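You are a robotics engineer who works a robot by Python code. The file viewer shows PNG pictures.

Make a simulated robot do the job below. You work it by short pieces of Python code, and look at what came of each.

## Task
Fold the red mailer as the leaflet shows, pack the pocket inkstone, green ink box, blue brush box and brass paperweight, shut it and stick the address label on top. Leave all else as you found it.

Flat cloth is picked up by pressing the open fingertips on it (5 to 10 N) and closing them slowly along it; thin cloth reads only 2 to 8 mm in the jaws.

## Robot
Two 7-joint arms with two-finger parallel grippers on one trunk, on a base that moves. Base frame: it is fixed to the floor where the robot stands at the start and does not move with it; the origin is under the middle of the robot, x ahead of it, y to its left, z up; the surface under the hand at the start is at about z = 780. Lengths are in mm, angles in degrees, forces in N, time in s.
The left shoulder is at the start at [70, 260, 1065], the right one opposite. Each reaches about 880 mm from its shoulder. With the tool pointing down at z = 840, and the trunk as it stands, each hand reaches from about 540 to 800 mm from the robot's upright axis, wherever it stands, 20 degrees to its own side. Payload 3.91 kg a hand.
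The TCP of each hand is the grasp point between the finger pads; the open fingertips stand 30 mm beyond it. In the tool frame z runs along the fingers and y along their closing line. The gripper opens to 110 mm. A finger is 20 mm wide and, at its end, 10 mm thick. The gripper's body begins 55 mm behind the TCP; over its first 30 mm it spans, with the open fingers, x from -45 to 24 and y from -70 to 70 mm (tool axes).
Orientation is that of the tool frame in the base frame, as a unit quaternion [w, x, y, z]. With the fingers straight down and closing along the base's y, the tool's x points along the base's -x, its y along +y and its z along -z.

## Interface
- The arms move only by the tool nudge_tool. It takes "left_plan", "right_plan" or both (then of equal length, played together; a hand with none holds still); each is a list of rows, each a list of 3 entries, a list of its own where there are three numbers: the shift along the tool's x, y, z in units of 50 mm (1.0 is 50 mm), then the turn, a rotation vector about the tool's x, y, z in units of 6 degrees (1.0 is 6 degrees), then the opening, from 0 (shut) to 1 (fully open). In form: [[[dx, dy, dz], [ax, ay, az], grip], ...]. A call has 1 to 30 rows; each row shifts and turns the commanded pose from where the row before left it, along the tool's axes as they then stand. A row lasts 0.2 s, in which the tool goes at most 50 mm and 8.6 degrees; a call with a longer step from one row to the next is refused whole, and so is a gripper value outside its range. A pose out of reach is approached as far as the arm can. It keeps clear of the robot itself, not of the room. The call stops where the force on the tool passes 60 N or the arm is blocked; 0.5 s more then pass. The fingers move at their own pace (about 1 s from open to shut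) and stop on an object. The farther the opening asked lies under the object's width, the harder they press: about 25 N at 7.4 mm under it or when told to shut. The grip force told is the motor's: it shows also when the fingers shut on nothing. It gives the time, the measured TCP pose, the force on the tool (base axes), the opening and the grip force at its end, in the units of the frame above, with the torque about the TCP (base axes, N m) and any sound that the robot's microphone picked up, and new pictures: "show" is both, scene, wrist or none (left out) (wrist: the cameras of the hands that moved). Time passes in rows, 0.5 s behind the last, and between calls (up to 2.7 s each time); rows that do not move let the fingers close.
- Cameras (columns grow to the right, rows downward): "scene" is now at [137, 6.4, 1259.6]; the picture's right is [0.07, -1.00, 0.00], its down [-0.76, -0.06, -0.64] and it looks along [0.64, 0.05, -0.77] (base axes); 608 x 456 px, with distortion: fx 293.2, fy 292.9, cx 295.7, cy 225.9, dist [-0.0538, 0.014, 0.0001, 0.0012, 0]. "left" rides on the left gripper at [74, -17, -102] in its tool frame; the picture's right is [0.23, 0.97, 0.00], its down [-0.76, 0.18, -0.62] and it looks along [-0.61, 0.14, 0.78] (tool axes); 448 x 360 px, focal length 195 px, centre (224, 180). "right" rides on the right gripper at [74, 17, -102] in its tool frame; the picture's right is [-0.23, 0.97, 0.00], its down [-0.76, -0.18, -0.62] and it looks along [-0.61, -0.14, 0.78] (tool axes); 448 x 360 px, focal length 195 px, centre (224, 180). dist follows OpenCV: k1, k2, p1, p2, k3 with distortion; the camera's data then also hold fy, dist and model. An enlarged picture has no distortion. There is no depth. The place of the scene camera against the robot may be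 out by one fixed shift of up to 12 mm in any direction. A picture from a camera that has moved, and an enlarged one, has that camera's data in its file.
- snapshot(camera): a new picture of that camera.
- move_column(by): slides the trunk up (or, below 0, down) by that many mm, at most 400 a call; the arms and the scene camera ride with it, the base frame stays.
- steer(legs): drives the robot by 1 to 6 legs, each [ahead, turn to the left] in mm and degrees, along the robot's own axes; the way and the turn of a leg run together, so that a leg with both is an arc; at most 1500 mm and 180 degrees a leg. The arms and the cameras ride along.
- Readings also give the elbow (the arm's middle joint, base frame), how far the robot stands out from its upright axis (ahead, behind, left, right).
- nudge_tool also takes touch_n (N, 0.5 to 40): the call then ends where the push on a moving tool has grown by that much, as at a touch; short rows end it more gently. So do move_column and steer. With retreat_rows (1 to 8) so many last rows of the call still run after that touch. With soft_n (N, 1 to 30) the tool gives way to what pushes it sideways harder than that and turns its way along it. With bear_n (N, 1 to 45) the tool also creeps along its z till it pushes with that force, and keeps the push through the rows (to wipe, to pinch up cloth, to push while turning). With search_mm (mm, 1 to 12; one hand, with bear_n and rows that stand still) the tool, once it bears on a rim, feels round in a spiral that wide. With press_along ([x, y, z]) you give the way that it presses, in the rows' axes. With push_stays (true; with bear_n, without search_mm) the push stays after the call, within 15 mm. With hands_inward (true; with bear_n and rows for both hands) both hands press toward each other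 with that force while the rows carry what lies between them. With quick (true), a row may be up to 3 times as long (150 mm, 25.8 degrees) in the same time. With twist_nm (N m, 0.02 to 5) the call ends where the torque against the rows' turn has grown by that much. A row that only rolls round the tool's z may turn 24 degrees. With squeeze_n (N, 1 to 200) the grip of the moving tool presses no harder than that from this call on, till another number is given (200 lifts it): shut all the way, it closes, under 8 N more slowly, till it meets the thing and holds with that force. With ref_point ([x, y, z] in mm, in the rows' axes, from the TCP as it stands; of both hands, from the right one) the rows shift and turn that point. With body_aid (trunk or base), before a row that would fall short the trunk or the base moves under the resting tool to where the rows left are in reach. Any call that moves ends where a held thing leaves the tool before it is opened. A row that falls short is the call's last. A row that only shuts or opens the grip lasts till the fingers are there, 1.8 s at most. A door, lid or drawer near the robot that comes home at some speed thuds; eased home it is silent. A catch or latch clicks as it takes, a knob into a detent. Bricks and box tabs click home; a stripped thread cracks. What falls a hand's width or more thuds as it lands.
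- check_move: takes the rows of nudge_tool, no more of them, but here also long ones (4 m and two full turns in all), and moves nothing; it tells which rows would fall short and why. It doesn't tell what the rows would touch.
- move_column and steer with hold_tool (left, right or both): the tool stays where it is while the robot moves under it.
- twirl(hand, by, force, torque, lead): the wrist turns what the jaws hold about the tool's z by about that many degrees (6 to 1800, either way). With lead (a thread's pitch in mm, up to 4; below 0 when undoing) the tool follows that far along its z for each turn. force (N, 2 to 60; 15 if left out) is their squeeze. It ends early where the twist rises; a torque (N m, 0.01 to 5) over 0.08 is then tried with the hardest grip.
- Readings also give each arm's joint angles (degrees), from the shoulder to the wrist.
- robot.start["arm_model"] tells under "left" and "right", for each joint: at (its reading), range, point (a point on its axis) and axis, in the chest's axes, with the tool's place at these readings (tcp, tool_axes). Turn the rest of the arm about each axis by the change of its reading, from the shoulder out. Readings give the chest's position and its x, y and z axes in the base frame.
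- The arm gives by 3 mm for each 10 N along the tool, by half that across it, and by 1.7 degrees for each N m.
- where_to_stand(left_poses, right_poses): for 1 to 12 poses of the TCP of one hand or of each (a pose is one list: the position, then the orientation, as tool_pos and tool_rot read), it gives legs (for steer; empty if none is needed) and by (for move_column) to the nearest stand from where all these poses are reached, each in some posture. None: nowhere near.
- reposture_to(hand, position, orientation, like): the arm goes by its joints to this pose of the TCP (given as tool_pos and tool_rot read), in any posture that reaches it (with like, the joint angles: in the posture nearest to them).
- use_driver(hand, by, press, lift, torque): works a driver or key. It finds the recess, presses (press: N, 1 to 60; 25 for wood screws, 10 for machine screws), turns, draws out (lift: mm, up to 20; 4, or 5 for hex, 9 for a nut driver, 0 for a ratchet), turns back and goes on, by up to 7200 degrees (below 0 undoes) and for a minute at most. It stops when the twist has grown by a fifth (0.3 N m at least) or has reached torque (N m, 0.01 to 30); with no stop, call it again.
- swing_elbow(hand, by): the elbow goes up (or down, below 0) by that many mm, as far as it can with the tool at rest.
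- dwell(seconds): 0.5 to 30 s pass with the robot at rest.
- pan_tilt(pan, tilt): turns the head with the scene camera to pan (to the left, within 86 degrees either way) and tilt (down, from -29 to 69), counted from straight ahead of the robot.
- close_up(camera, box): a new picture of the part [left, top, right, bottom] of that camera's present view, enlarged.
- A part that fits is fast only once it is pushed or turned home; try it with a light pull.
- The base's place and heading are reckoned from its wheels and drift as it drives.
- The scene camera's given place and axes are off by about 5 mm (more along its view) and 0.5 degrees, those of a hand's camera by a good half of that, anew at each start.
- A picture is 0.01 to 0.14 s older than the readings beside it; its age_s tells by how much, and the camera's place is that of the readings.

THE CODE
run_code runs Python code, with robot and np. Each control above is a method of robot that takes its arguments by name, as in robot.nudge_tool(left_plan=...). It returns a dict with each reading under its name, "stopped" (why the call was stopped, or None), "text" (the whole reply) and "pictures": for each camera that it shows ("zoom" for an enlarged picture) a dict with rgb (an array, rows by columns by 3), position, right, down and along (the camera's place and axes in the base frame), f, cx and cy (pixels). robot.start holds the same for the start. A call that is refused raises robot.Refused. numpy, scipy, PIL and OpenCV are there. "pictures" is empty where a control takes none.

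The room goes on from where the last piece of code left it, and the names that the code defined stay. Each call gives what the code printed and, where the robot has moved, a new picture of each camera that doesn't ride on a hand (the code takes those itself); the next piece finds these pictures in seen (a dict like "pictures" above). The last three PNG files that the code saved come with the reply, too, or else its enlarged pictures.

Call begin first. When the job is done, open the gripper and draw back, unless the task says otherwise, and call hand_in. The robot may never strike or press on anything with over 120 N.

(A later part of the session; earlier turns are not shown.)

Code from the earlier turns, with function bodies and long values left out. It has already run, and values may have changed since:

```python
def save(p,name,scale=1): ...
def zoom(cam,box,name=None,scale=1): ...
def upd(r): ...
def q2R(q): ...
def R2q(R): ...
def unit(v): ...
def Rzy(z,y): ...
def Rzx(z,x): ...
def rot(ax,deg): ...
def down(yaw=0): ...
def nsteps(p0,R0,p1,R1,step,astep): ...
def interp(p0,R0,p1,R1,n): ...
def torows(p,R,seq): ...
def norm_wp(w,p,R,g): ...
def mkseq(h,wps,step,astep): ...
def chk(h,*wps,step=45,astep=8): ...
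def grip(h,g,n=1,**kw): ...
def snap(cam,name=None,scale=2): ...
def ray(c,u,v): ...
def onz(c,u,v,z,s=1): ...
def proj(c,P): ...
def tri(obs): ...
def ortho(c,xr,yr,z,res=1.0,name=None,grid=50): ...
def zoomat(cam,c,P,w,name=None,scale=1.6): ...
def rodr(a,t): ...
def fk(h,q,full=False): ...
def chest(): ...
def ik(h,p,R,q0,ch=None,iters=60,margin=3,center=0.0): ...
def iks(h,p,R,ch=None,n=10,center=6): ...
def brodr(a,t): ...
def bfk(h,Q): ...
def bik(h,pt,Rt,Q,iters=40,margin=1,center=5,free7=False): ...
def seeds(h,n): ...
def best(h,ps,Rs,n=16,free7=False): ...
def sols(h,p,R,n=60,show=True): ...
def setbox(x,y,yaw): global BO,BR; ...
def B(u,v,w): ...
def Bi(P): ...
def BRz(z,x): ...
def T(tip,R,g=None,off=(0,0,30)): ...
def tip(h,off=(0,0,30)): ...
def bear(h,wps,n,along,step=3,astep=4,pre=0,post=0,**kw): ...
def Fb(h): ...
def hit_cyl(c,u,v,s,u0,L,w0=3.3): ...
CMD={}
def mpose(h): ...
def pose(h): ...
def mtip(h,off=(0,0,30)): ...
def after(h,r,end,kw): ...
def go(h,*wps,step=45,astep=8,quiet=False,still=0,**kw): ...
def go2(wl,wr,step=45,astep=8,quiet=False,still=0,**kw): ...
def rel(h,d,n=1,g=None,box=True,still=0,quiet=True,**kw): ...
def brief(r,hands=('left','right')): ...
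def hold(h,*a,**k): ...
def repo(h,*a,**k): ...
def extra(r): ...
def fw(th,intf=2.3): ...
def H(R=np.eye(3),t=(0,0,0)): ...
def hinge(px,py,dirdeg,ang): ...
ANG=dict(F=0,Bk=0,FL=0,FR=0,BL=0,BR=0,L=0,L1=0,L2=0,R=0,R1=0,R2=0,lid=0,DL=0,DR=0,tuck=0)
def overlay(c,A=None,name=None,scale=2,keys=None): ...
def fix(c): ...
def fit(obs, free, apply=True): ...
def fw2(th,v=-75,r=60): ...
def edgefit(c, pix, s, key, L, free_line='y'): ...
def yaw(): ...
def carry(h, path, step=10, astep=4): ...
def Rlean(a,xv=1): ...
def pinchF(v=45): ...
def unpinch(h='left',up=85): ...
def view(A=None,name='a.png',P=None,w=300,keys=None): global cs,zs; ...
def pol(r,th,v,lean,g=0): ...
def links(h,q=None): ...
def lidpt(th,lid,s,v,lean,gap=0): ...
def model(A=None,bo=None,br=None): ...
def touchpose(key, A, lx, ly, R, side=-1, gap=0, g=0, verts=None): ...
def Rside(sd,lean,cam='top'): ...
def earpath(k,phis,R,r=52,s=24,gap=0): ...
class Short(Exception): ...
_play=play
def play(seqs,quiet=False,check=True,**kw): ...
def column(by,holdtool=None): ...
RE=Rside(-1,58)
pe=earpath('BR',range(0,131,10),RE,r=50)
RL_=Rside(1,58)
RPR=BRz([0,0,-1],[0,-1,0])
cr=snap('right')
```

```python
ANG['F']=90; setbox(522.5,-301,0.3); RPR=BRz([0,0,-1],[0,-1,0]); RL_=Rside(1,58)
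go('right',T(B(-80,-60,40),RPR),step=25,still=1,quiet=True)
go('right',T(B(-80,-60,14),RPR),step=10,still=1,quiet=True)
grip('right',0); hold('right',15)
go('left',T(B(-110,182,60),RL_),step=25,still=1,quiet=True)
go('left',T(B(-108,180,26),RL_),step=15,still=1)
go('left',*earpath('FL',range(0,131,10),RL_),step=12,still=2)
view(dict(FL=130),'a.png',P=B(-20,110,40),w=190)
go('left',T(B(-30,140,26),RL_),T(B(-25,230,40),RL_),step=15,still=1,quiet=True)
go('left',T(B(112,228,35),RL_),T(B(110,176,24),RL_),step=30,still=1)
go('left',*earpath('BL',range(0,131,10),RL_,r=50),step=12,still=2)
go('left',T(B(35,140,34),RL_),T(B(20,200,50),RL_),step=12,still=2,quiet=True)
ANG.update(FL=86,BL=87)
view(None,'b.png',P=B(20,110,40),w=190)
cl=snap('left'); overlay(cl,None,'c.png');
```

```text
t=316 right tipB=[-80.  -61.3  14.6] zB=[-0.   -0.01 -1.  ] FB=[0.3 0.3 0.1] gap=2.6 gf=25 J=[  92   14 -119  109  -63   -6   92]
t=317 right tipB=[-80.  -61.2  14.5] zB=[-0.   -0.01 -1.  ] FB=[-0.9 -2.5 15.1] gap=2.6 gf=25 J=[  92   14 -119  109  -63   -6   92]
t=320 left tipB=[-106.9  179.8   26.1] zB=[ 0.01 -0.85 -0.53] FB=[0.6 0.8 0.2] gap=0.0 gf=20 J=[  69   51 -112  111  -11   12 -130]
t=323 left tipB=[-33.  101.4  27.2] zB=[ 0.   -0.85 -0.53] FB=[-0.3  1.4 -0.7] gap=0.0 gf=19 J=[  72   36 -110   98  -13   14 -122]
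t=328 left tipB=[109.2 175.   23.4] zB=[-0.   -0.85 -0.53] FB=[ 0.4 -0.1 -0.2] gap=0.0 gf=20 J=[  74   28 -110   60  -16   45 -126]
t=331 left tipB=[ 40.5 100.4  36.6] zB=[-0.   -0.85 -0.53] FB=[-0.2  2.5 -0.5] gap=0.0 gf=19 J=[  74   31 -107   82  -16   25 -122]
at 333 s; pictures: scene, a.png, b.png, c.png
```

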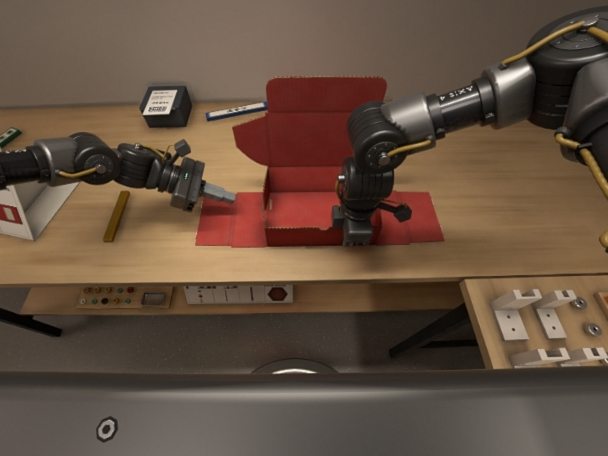

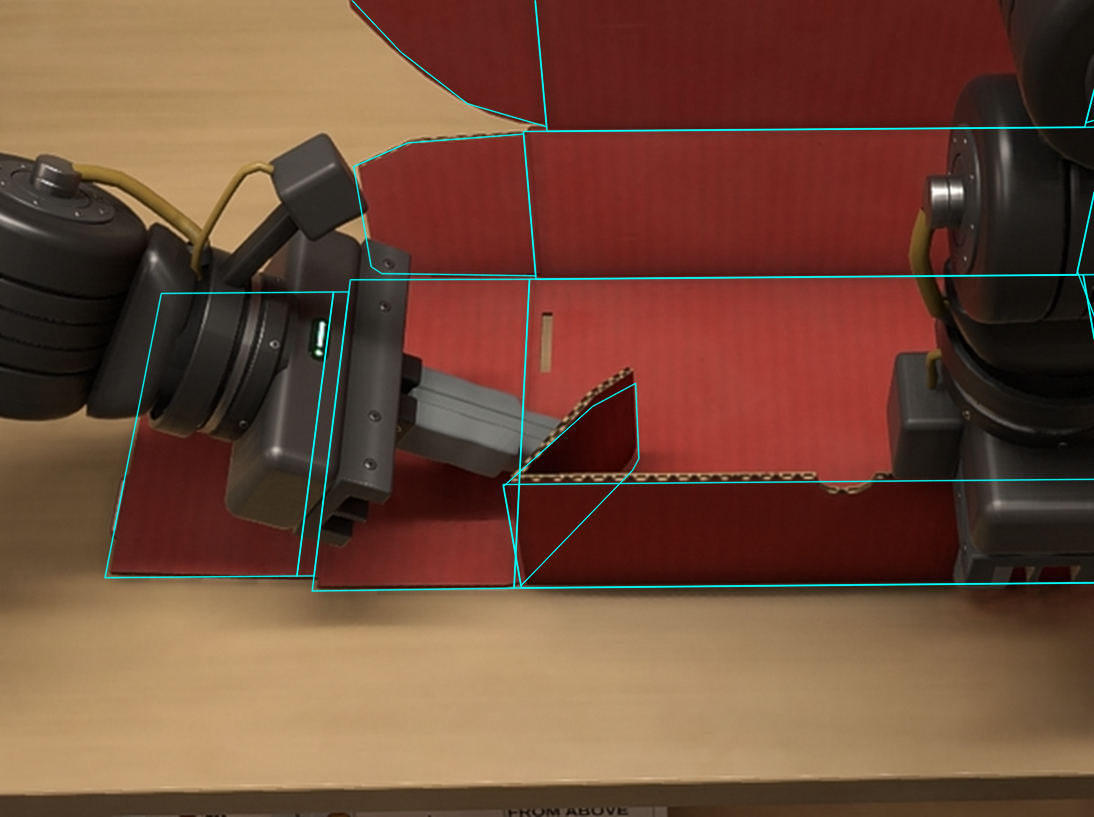

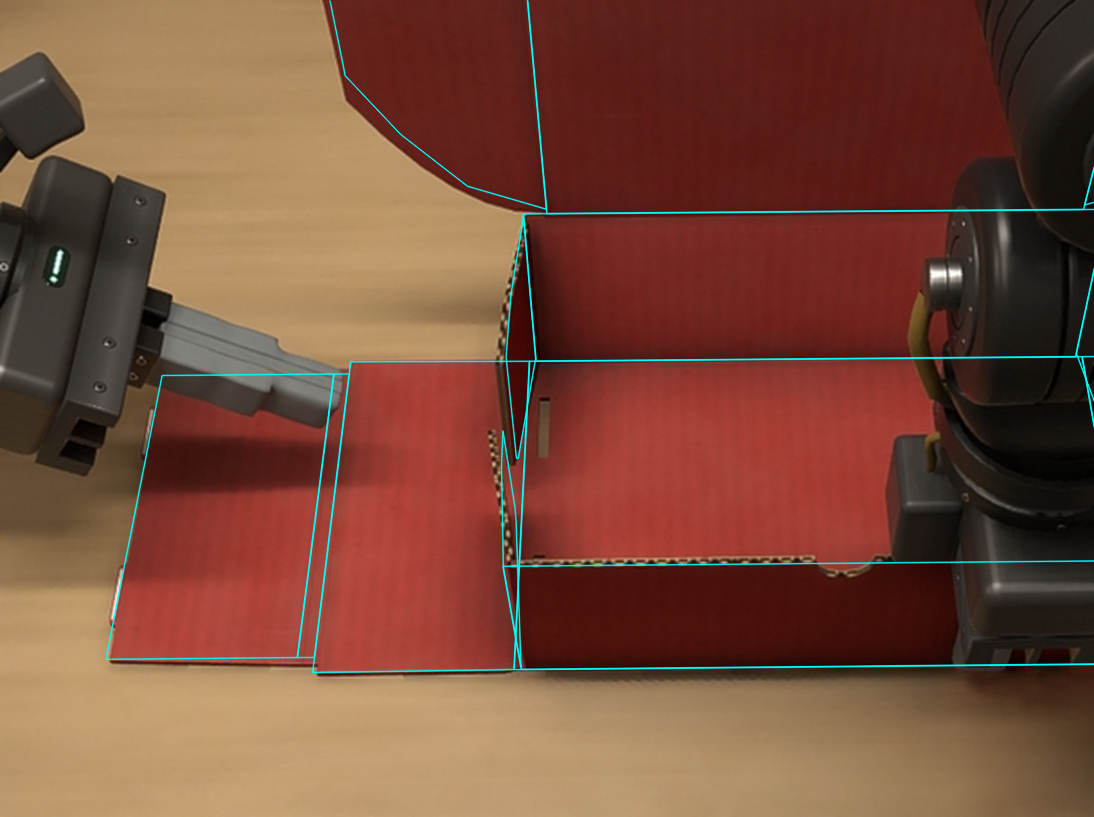

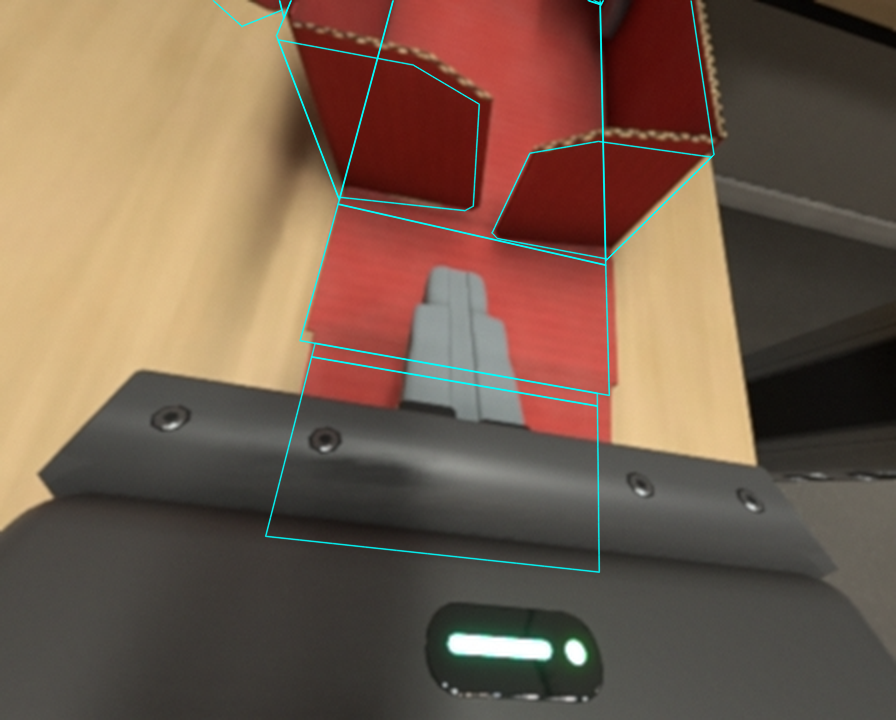

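```python
ANG.update(FL=82,BL=85,Bk=80)
RS=Rside(1,58,'far'); print(BR.T@RS)
go('left',T(B(-20,300,110),RL_),T(B(-25,330,90),RS),quiet=True,still=1); CMD.pop('left',None)
go('left',T(B(-30,325,27),RS),step=20,still=2)
PR0=mpose('right')
rel('right',[0,0,76],n=8,still=3,quiet=False)
cl=snap('left','c.png')
view(None,'b.png',P=B(20,60,60),w=330);
```

```text
[[ 1.    0.    0.  ]
 [-0.   -0.53 -0.85]
 [ 0.    0.85 -0.53]]
t=338 left tipB=[-30.3 321.4  28.5] zB=[ 0.   -0.85 -0.53] FB=[-0.5  0.1 -1.1] gap=0.0 gf=20 J=[  67   58 -100   88  -28   39  -53]
t=340 right tipB=[-79.5 -61.7  83.8] zB=[-0.01 -0.01 -1.  ] FB=[ 0.2 -0.9 -1.1] gap=2.6 gf=25 J=[ 100   16 -114  114  -67    0   96]
at 340 s; pictures: scene, c.png, b.png
```

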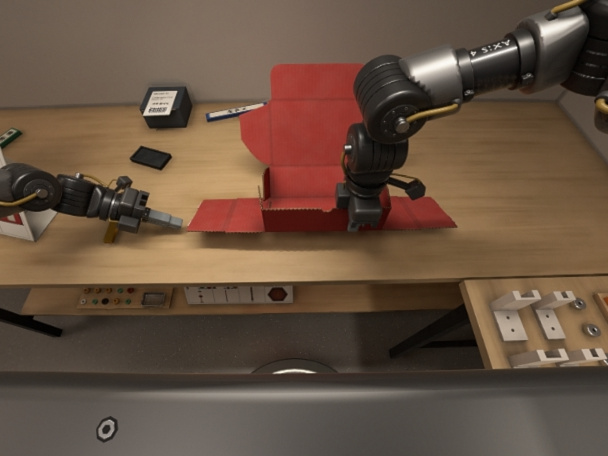

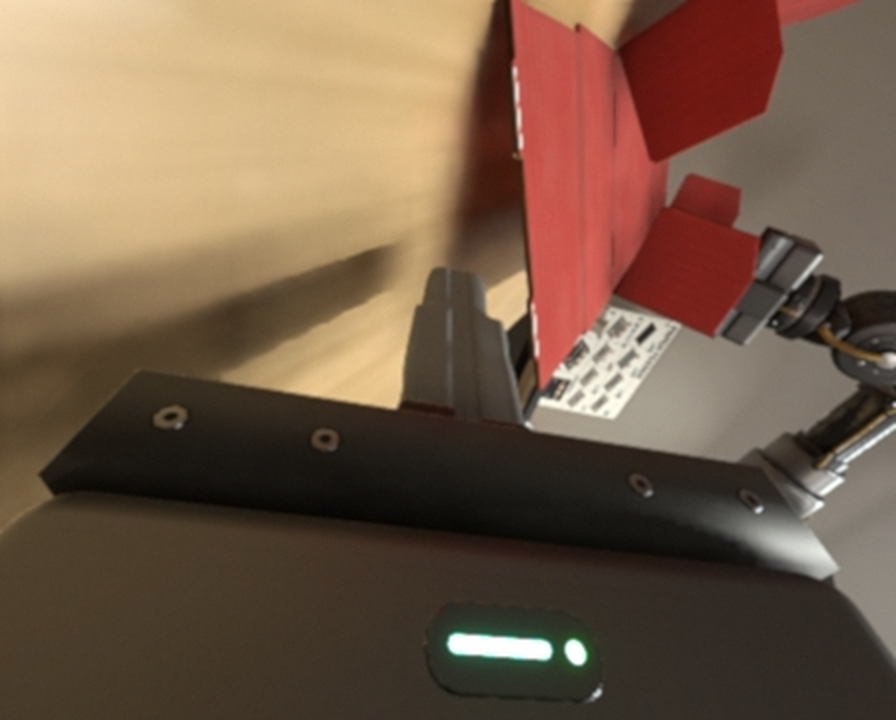

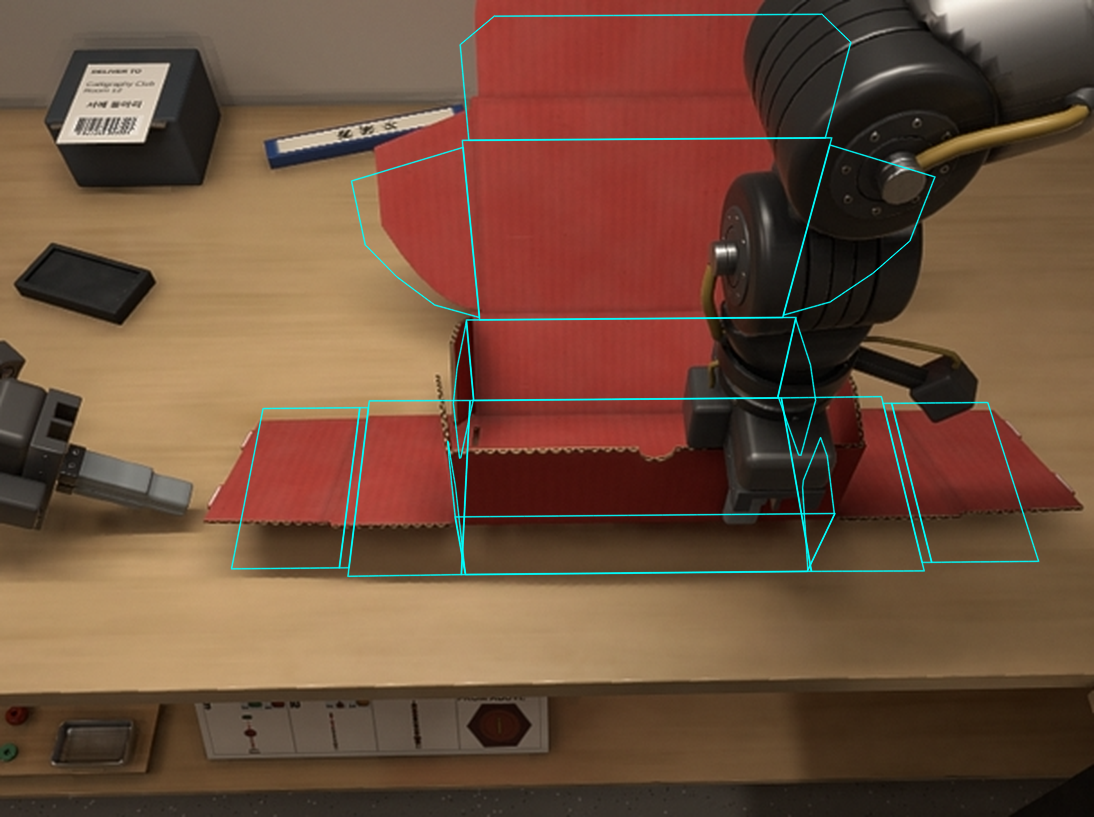

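```python
go('left',T(B(-54,318,24),RS),step=15,quiet=True)
go('left',T(B(-54,274,24),RS),step=10,still=1)
cl=snap('left','c.png')
go('right',(PR0[0]+np.array([0,0,0.5]),BRz([0,0,-1],[0,-1,0])),step=8,still=2)
hold('right',12)
view(dict(L=14),'b.png',P=B(20,60,60),w=330);
cl=snap('left'); overlay(cl,dict(L=14),'a.png');
```

```text
t=343 left tipB=[-53.6 272.   22.9] zB=[ 0.   -0.85 -0.53] FB=[0.2 0.9 0.3] gap=0.0 gf=20 J=[ 64  57 -97  96 -26  30 -49]
t=346 right tipB=[-79.1 -59.3  13.8] zB=[ 0.01 -0.   -1.  ] FB=[0.  1.  8.3] gap=2.6 gf=25 J=[  92   15 -118  109  -63   -7   92]
t=347 right tipB=[-79.1 -59.3  13.7] zB=[ 0.01 -0.   -1.  ] FB=[-1.5 -0.6 10.8] gap=2.6 gf=25 J=[  92   15 -118  109  -63   -7   91]
at 347 s; pictures: scene, c.png, b.png, a.png
```

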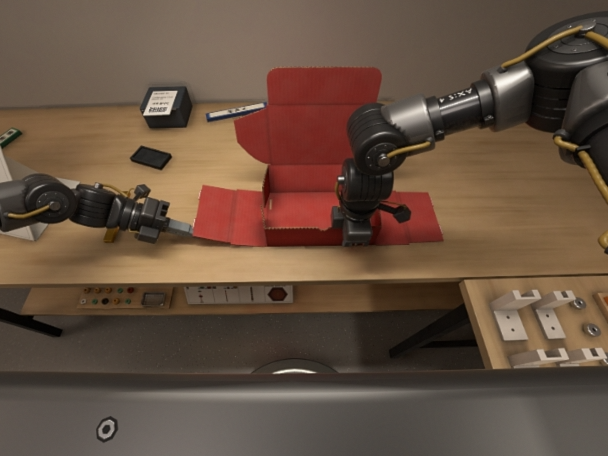

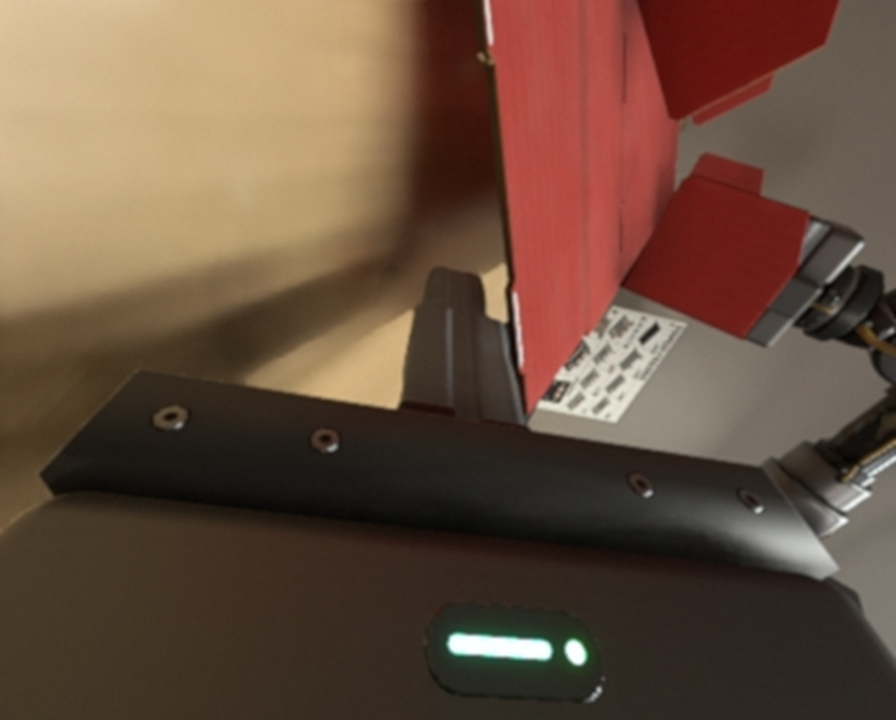

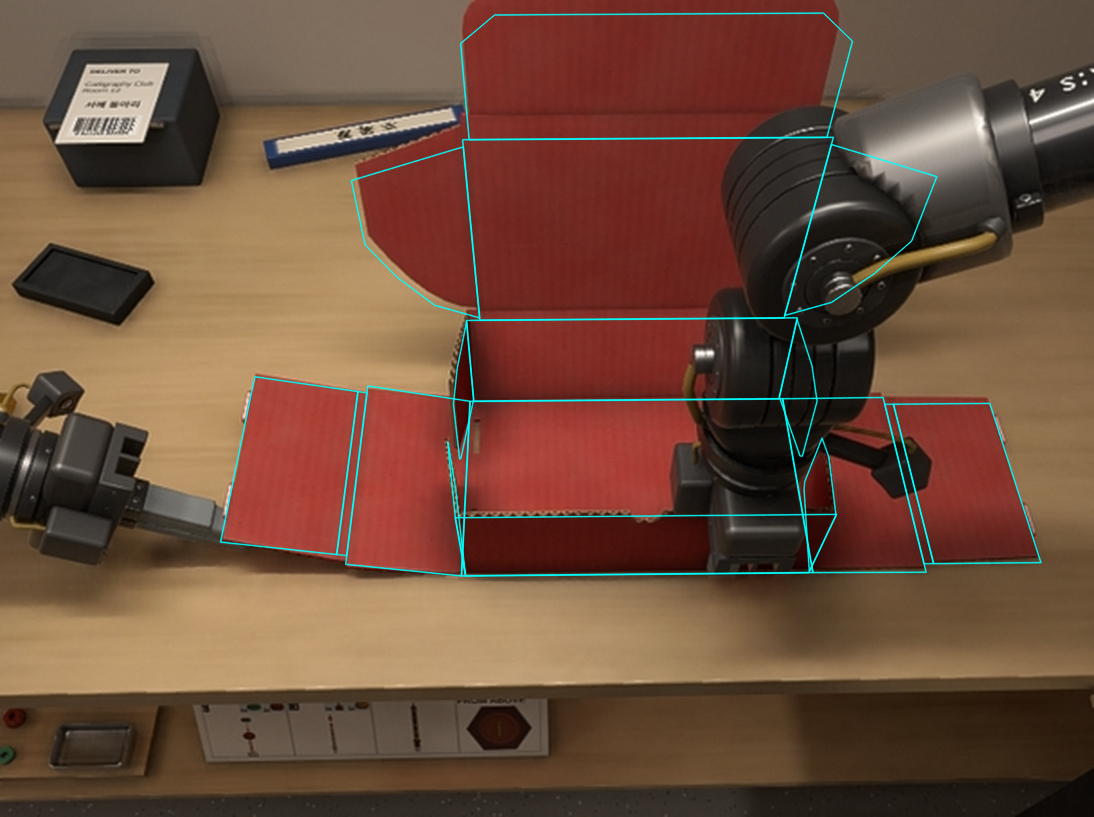

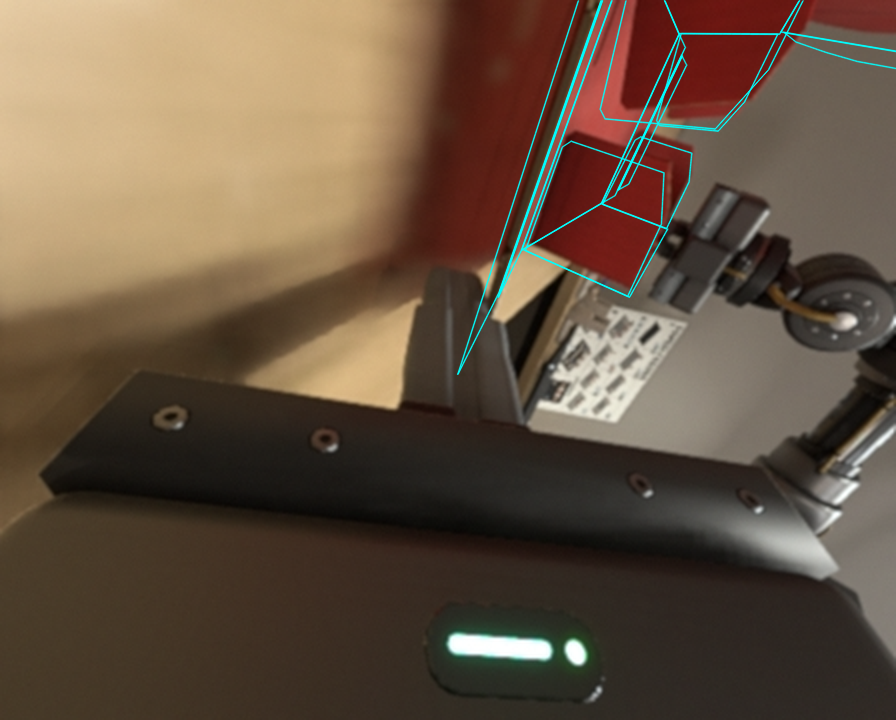

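```python
ANG.update(Bk=74)
def sidept(sd,al,be,s,u,lean,gap=0,g=0,b1=None):
    k='L' if sd>0 else 'R'
    b1=min(90,be*0.55) if b1 is None else b1
    return touchpose(k+'2',{k:al,k+'1':b1,k+'2':be-b1},s,-sd*u,Rside(sd,lean,'far'),gap=gap,g=g)
pa=[sidept(1,al,np.interp(al,[15,35],[4,16]),55,np.interp(al,[20,80],[-52,-18]),58) for al in range(16,91,5)]
print([tuple(np.round(Bi(w_[0]+w_[1]@[0,0,30])).astype(int).tolist()) for w_ in pa])
go('left',*pa[:8],step=15,still=2); print(Fb('right'))
view(dict(L=51,L1=8,L2=8),'a.png',P=B(0,130,70),w=240)
go('left',*pa[8:],step=15,still=2); print(Fb('right'))
view(dict(L=86,L1=9,L2=7),'b.png',P=B(0,130,70),w=240)
cl=snap('left'); overlay(cl,dict(L=86,L1=9,L2=7),'c.png');
```

```text
[(-52, 268, 35), (-51, 264, 50), (-49, 258, 65), (-46, 250, 79), (-43, 241, 92), (-40, 232, 101), (-37, 223, 110), (-34, 213, 118), (-32, 202, 126), (-29, 190, 132), (-26, 178, 137), (-23, 165, 141), (-20, 152, 144), (-18, 139, 145), (-18, 126, 145)]
t=351 left tipB=[-37.3 212.3 118.4] zB=[ 0.   -0.85 -0.53] FB=[-0.5  1.   0.1] gap=0.0 gf=20 J=[ 72  55 -93 107 -31  23 -36]
[ 0.3 -0.  12. ]
t=353 left tipB=[-17.8 124.3 146.4] zB=[ 0.   -0.85 -0.53] FB=[-0.3  0.5 -0.9] gap=0.0 gf=20 J=[ 74  44 -89 106 -32  15 -27]
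[ 0.61  1.3  11.3 ]
at 353 s; pictures: scene, a.png, b.png, c.png
```

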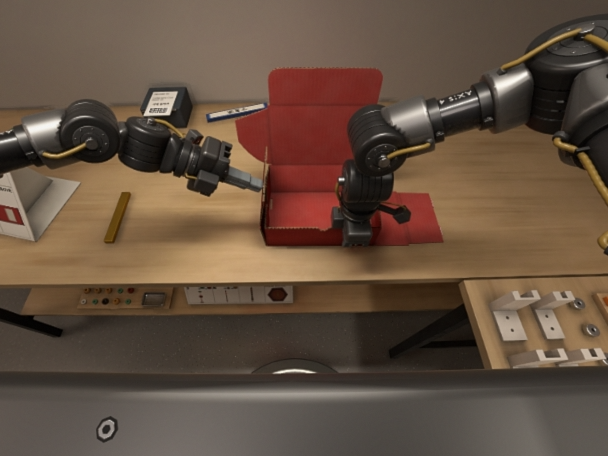

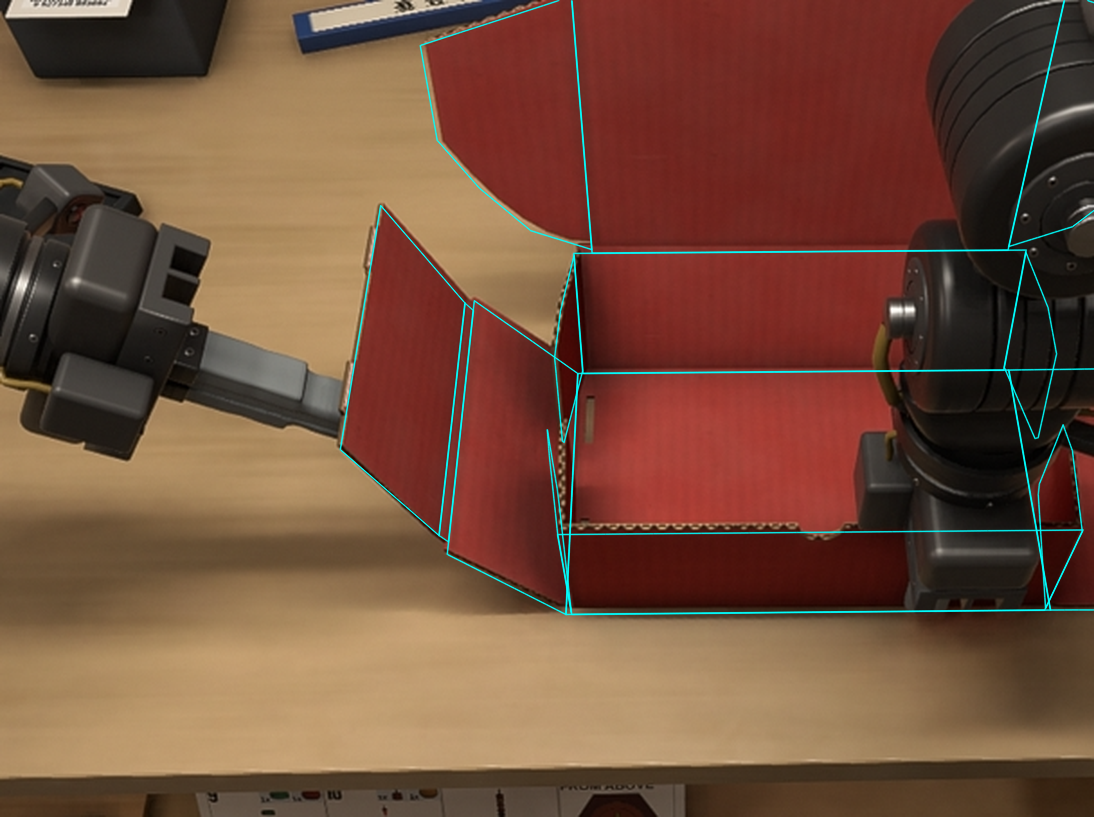

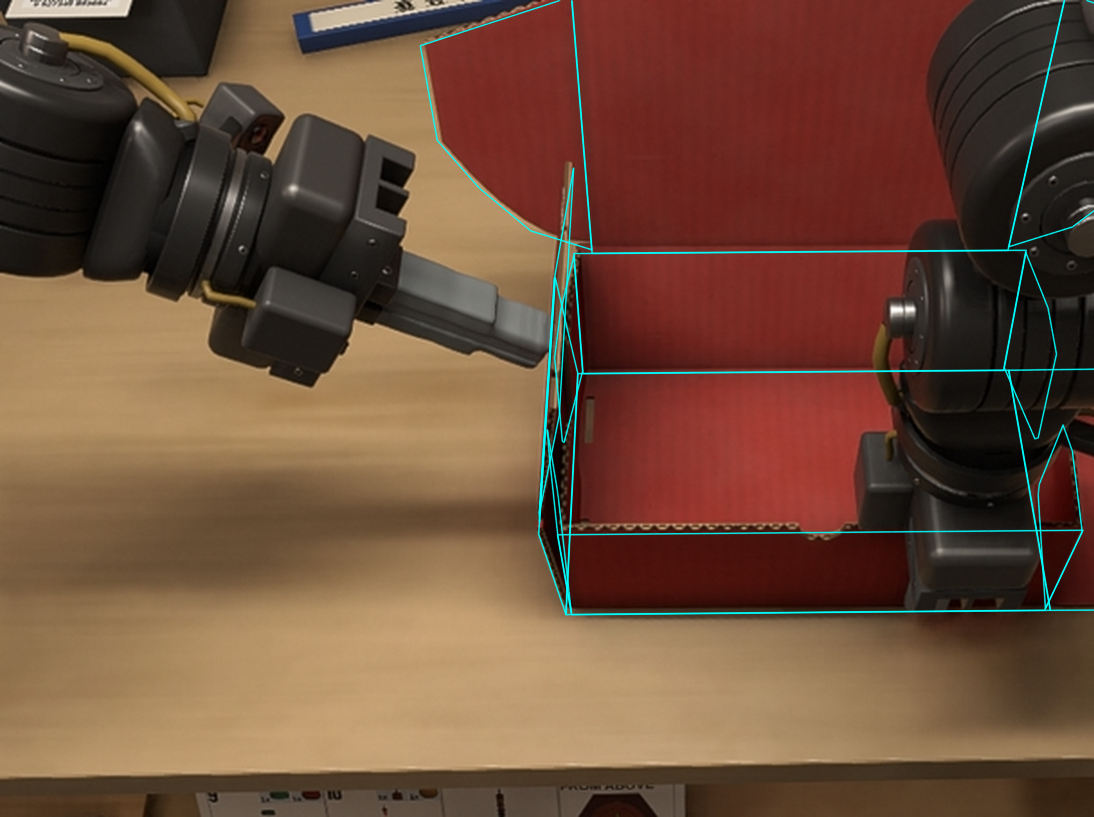

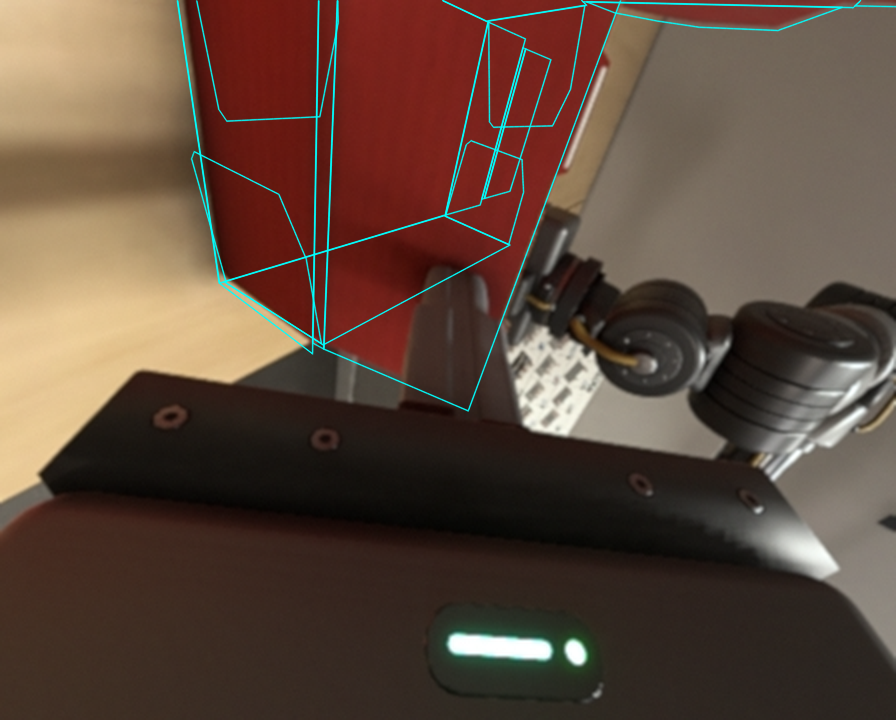

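```python
pb=[sidept(1,90,be,np.interp(be,[16,80],[55,50]),-18,float(np.clip(90-be,10,58)),b1=be*0.62) for be in range(18,81,4)]
print([tuple(np.round(Bi(w_[0]+w_[1]@[0,0,30])).astype(int).tolist()) for w_ in pb])
go('left',*pb[:8],step=15,still=2); print(Fb('right'))
view(dict(L=90,L1=29,L2=17),'a.png',P=B(0,110,70),w=200)
go('left',*pb[8:],step=15,still=2); print(Fb('right'))
view(dict(L=90,L1=48,L2=30),'b.png',P=B(0,110,70),w=200)
cl=snap('left'); overlay(cl,dict(L=90,L1=48,L2=30),'c.png');
```

```text
[(-18, 113, 144), (-18, 108, 142), (-18, 104, 140), (-18, 100, 138), (-18, 96, 136), (-18, 93, 133), (-18, 90, 131), (-18, 87, 128), (-18, 84, 125), (-18, 82, 122), (-18, 80, 118), (-18, 78, 115), (-18, 76, 111), (-18, 75, 108), (-18, 74, 104), (-18, 73, 100)]
t=355 left tipB=[-17.3  86.8 129.2] zB=[ 0.   -0.7  -0.72] FB=[0.1 1.2 2.1] gap=0.0 gf=19 J=[ 82  33 -93 106 -42   5 -19]
[0.81 1.1  9.9 ]
t=357 left tipB=[-18.   75.3 102.7] zB=[-0.   -0.21 -0.98] FB=[-1.5  1.7  5.6] gap=0.0 gf=19 J=[  92   10 -102   95  -66    2   -4]
[ 0.8  0.4 12.6]
at 357 s; pictures: scene, a.png, b.png, c.png
```

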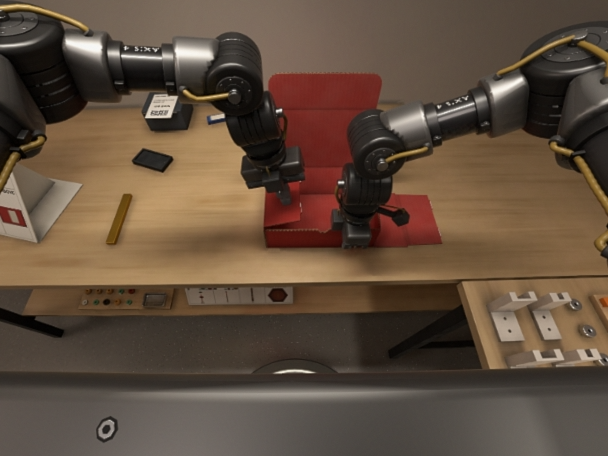

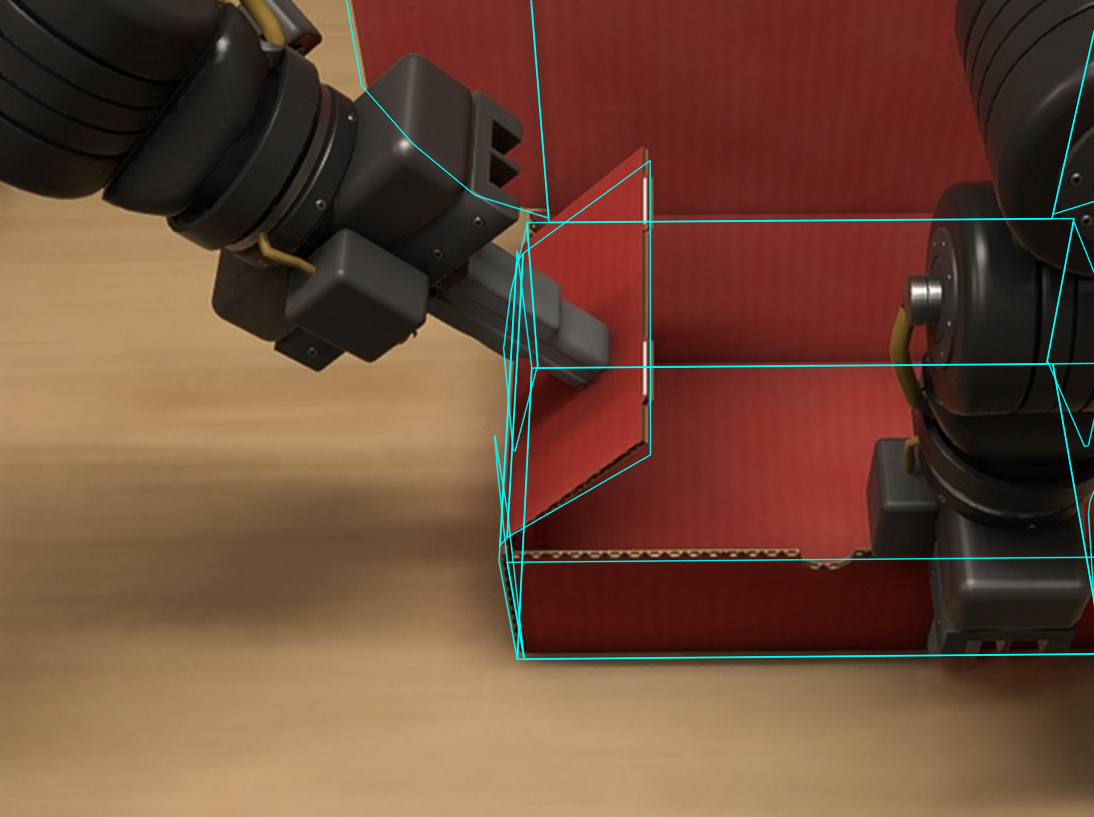

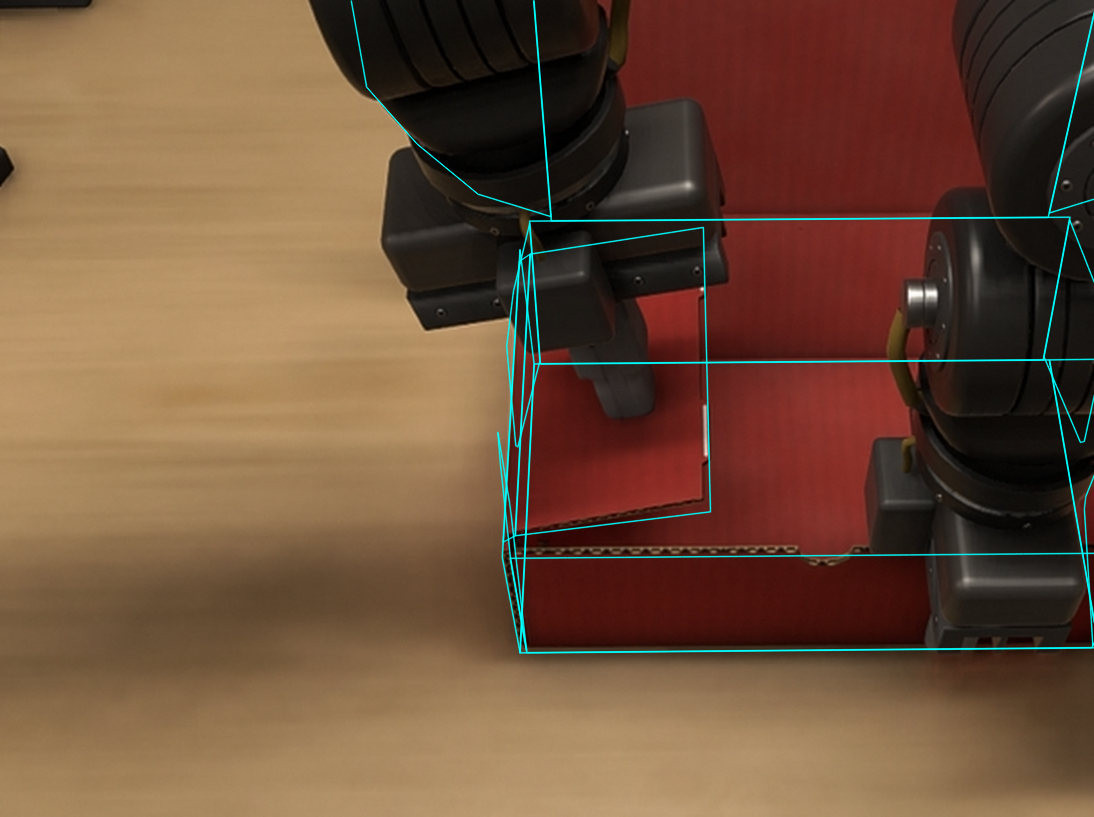

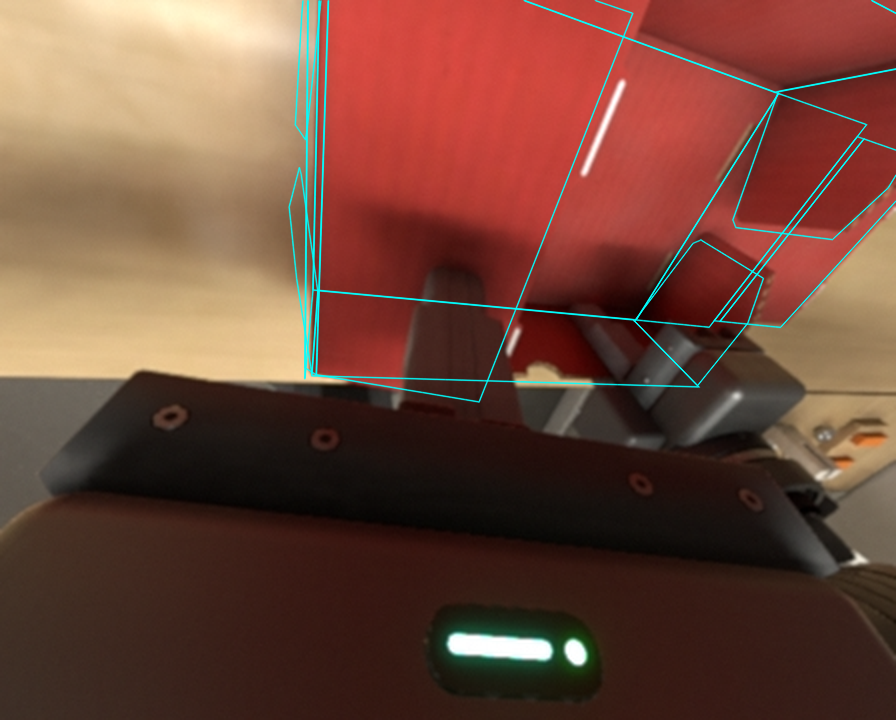

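```python
def jaw(sd,vin,gap,h,u=-18,lean=0):
    # inner finger's pad edge at |v|=vin, height h
    R=Rside(sd,lean,'far'); s=-np.sign((BR.T@R)[1,1])*sd
    return T(B(u,sd*vin,h),R,gap/110,(0,s*gap/2,30))
go('left',jaw(1,73,0,99,lean=6),jaw(1,74,0,98),still=1)
go('left',*[jaw(1,74,gp,97.5) for gp in (8,16,24,32,40,48,56,64)],still=3)
view(dict(L=90,L1=52,L2=31),'b.png',P=B(0,110,70),w=200)
cl=snap('left'); overlay(cl,dict(L=90,L1=52,L2=31),'c.png'); save(cl,'a.png',2)
```

```text
t=358 left tipB=[-18.3  74.9 100.5] zB=[ 0. -0. -1.] FB=[ 1.6 -0.8  4.3] gap=0.0 gf=20 J=[  97    0 -109   88  -71    8   -1]
t=360 left tipB=[-17.  106.7  99.1] zB=[-0. -0. -1.] FB=[ 0.5 -0.9  2.6] gap=64.8 gf=1 J=[  97    5 -110   92  -70    7   -2]
at 360 s; pictures: scene, b.png, c.png, a.png
```

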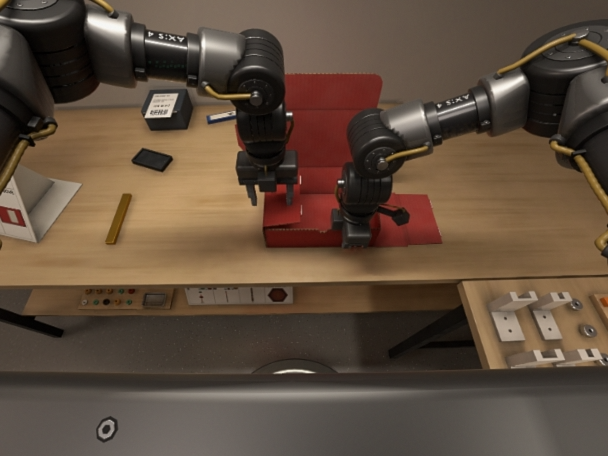

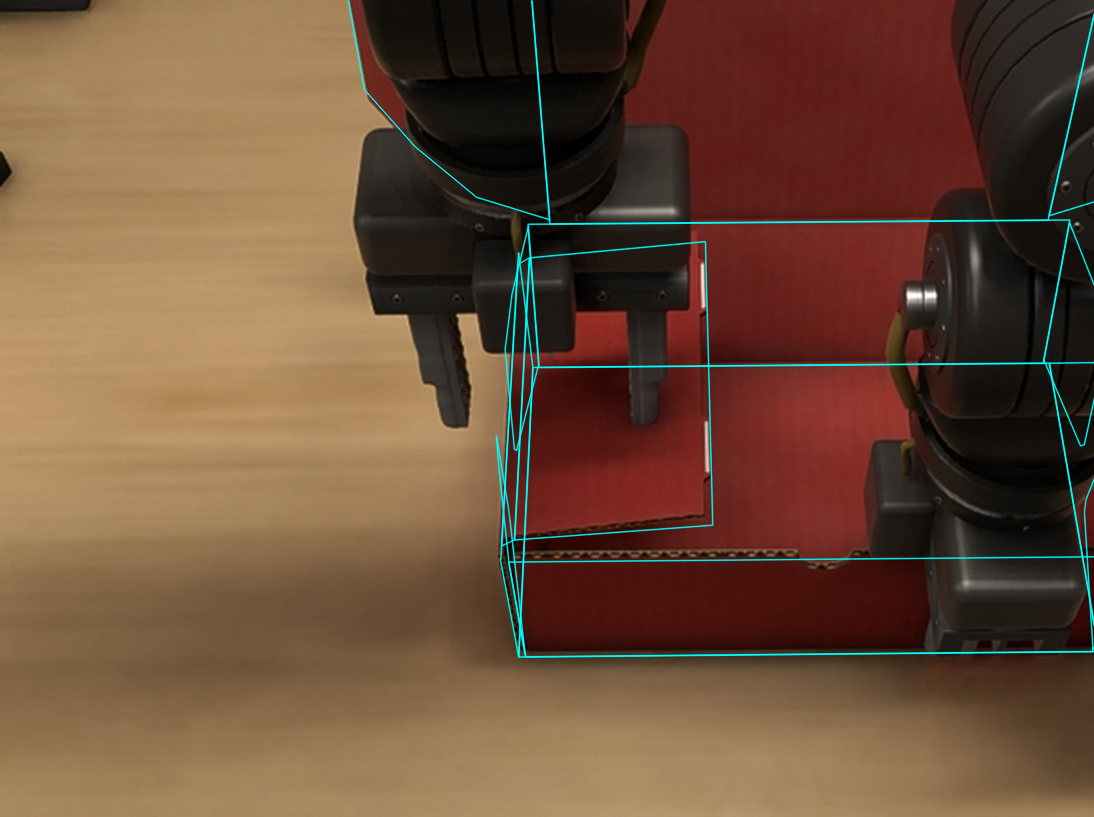

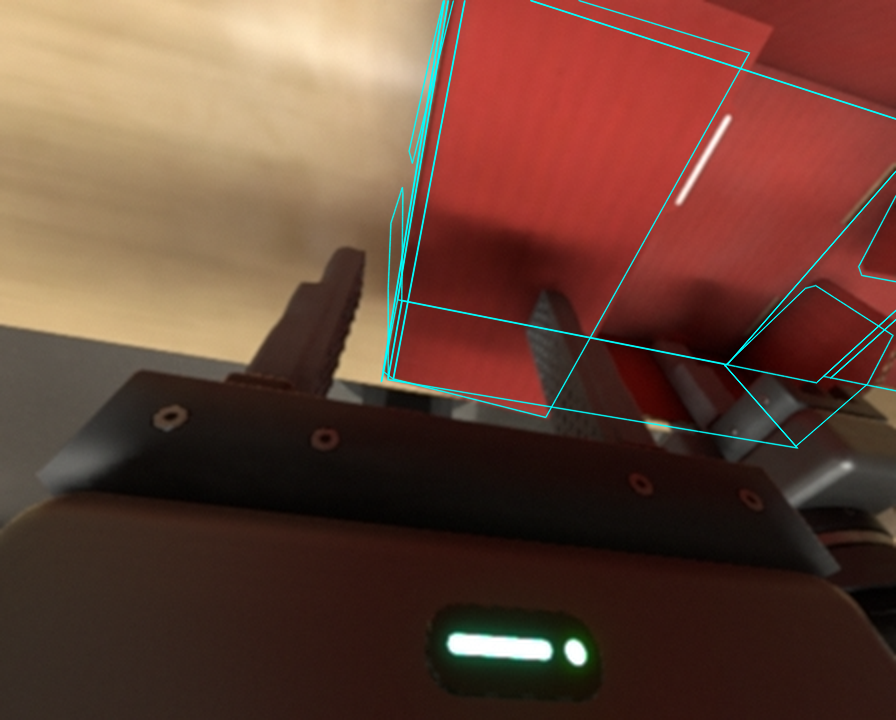

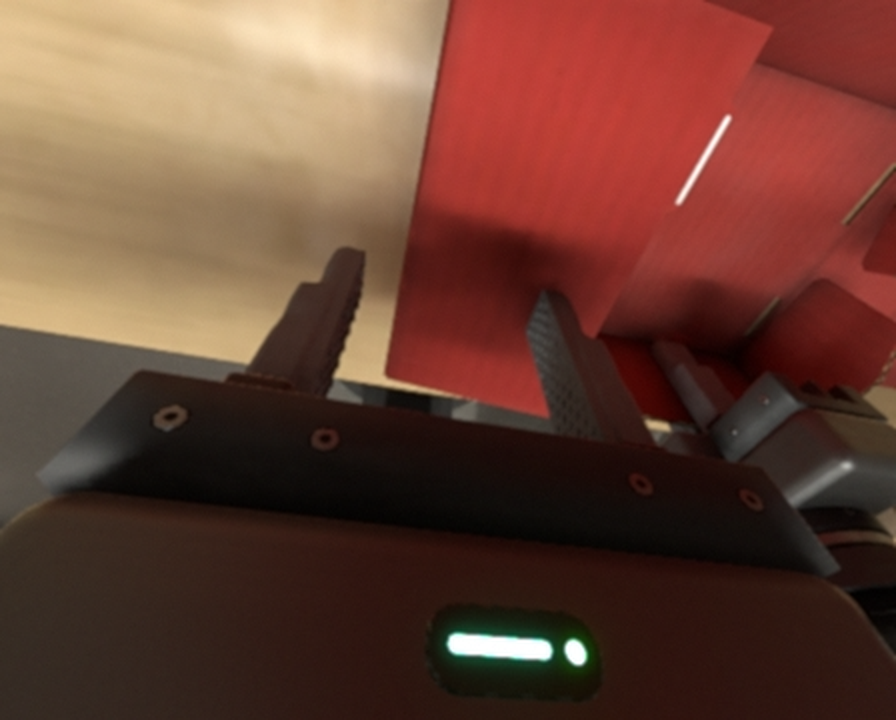

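```python
def rollpt(sd,ga,out,u=-18):
    r=np.interp(ga,[0,60],[47,56]); t=np.radians(ga)
    vin=120.5-r*np.cos(t)-1.6*np.sin(t); h=84-r*np.sin(t)+1.6*np.cos(t)
    return jaw(sd,vin,out-vin,h,u)
go('left',*[rollpt(1,ga,138) for ga in(-10,-5,0,5,10,15,20)],still=2); print(Fb('right'))
view(dict(L=90,L1=70,L2=40),'a.png',P=B(0,110,70),w=200)
go('left',*[rollpt(1,ga,o) for ga,o in((25,136),(30,134),(35,132),(40,131),(45,131),(50,131))],still=2); print(Fb('right'))
view(dict(L=90,L1=85,L2=55),'b.png',P=B(0,110,70),w=200)
cl=snap('left','c.png')
```

```text
t=363 left tipB=[-17.7 104.5  79.5] zB=[ 0.01 -0.03 -1.  ] FB=[ 0.1  5.3 26.8] gap=64.3 gf=0 J=[  95    5 -110   92  -68    4   -3]
[ 3.2  -0.72 12.2 ]
t=365 left tipB=[-12.7 101.1  72.1] zB=[ 0.01 -0.08 -1.  ] FB=[1.6 1.7 4.9] gap=64.0 gf=0 J=[  94    7 -109   92  -66    3   -4]
   stops so far: 1, the hardest at 61 N | stopped in row 7 (left hand): the force on the tool passed its limit at 61 N (the readings are from after the stop); the commanded pose is now the measured one
Traceback (most recent call last):
  File "code63", line 8, in <module>
    go('left',*[rollpt(1,ga,o) for ga,o in((25,136),(30,134),(35,132),(40,131),(45,131),(50,131))],still=2); print(Fb('right'))
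    ~~^^^^^^^^^^^^^^^^^^^^^^^^^^^^^^^^^^^^^^^^^^^^^^^^^^^^^^^^^^^^^^^^^^^^^^^^^^^^^^^^^^^^^^^^^^^^^^^^^^^^^
  File "code24", line 26, in go
    return play({h:seq},quiet,**kw)
  File "code54", line 11, in play
    if r['stopped'] and 'touch_n' not in kw: raise Short(r['stopped'])
                                             ^^^^^^^^^^^^^^^^^^^^^^^^^
Short: stopped in row 7 (left hand): the force on the tool passed its limit at 61 N (the readings are from after the stop); the commanded pose is now the measured one
at 365 s; hardest force stop 61 N; pictures: scene, a.png
```

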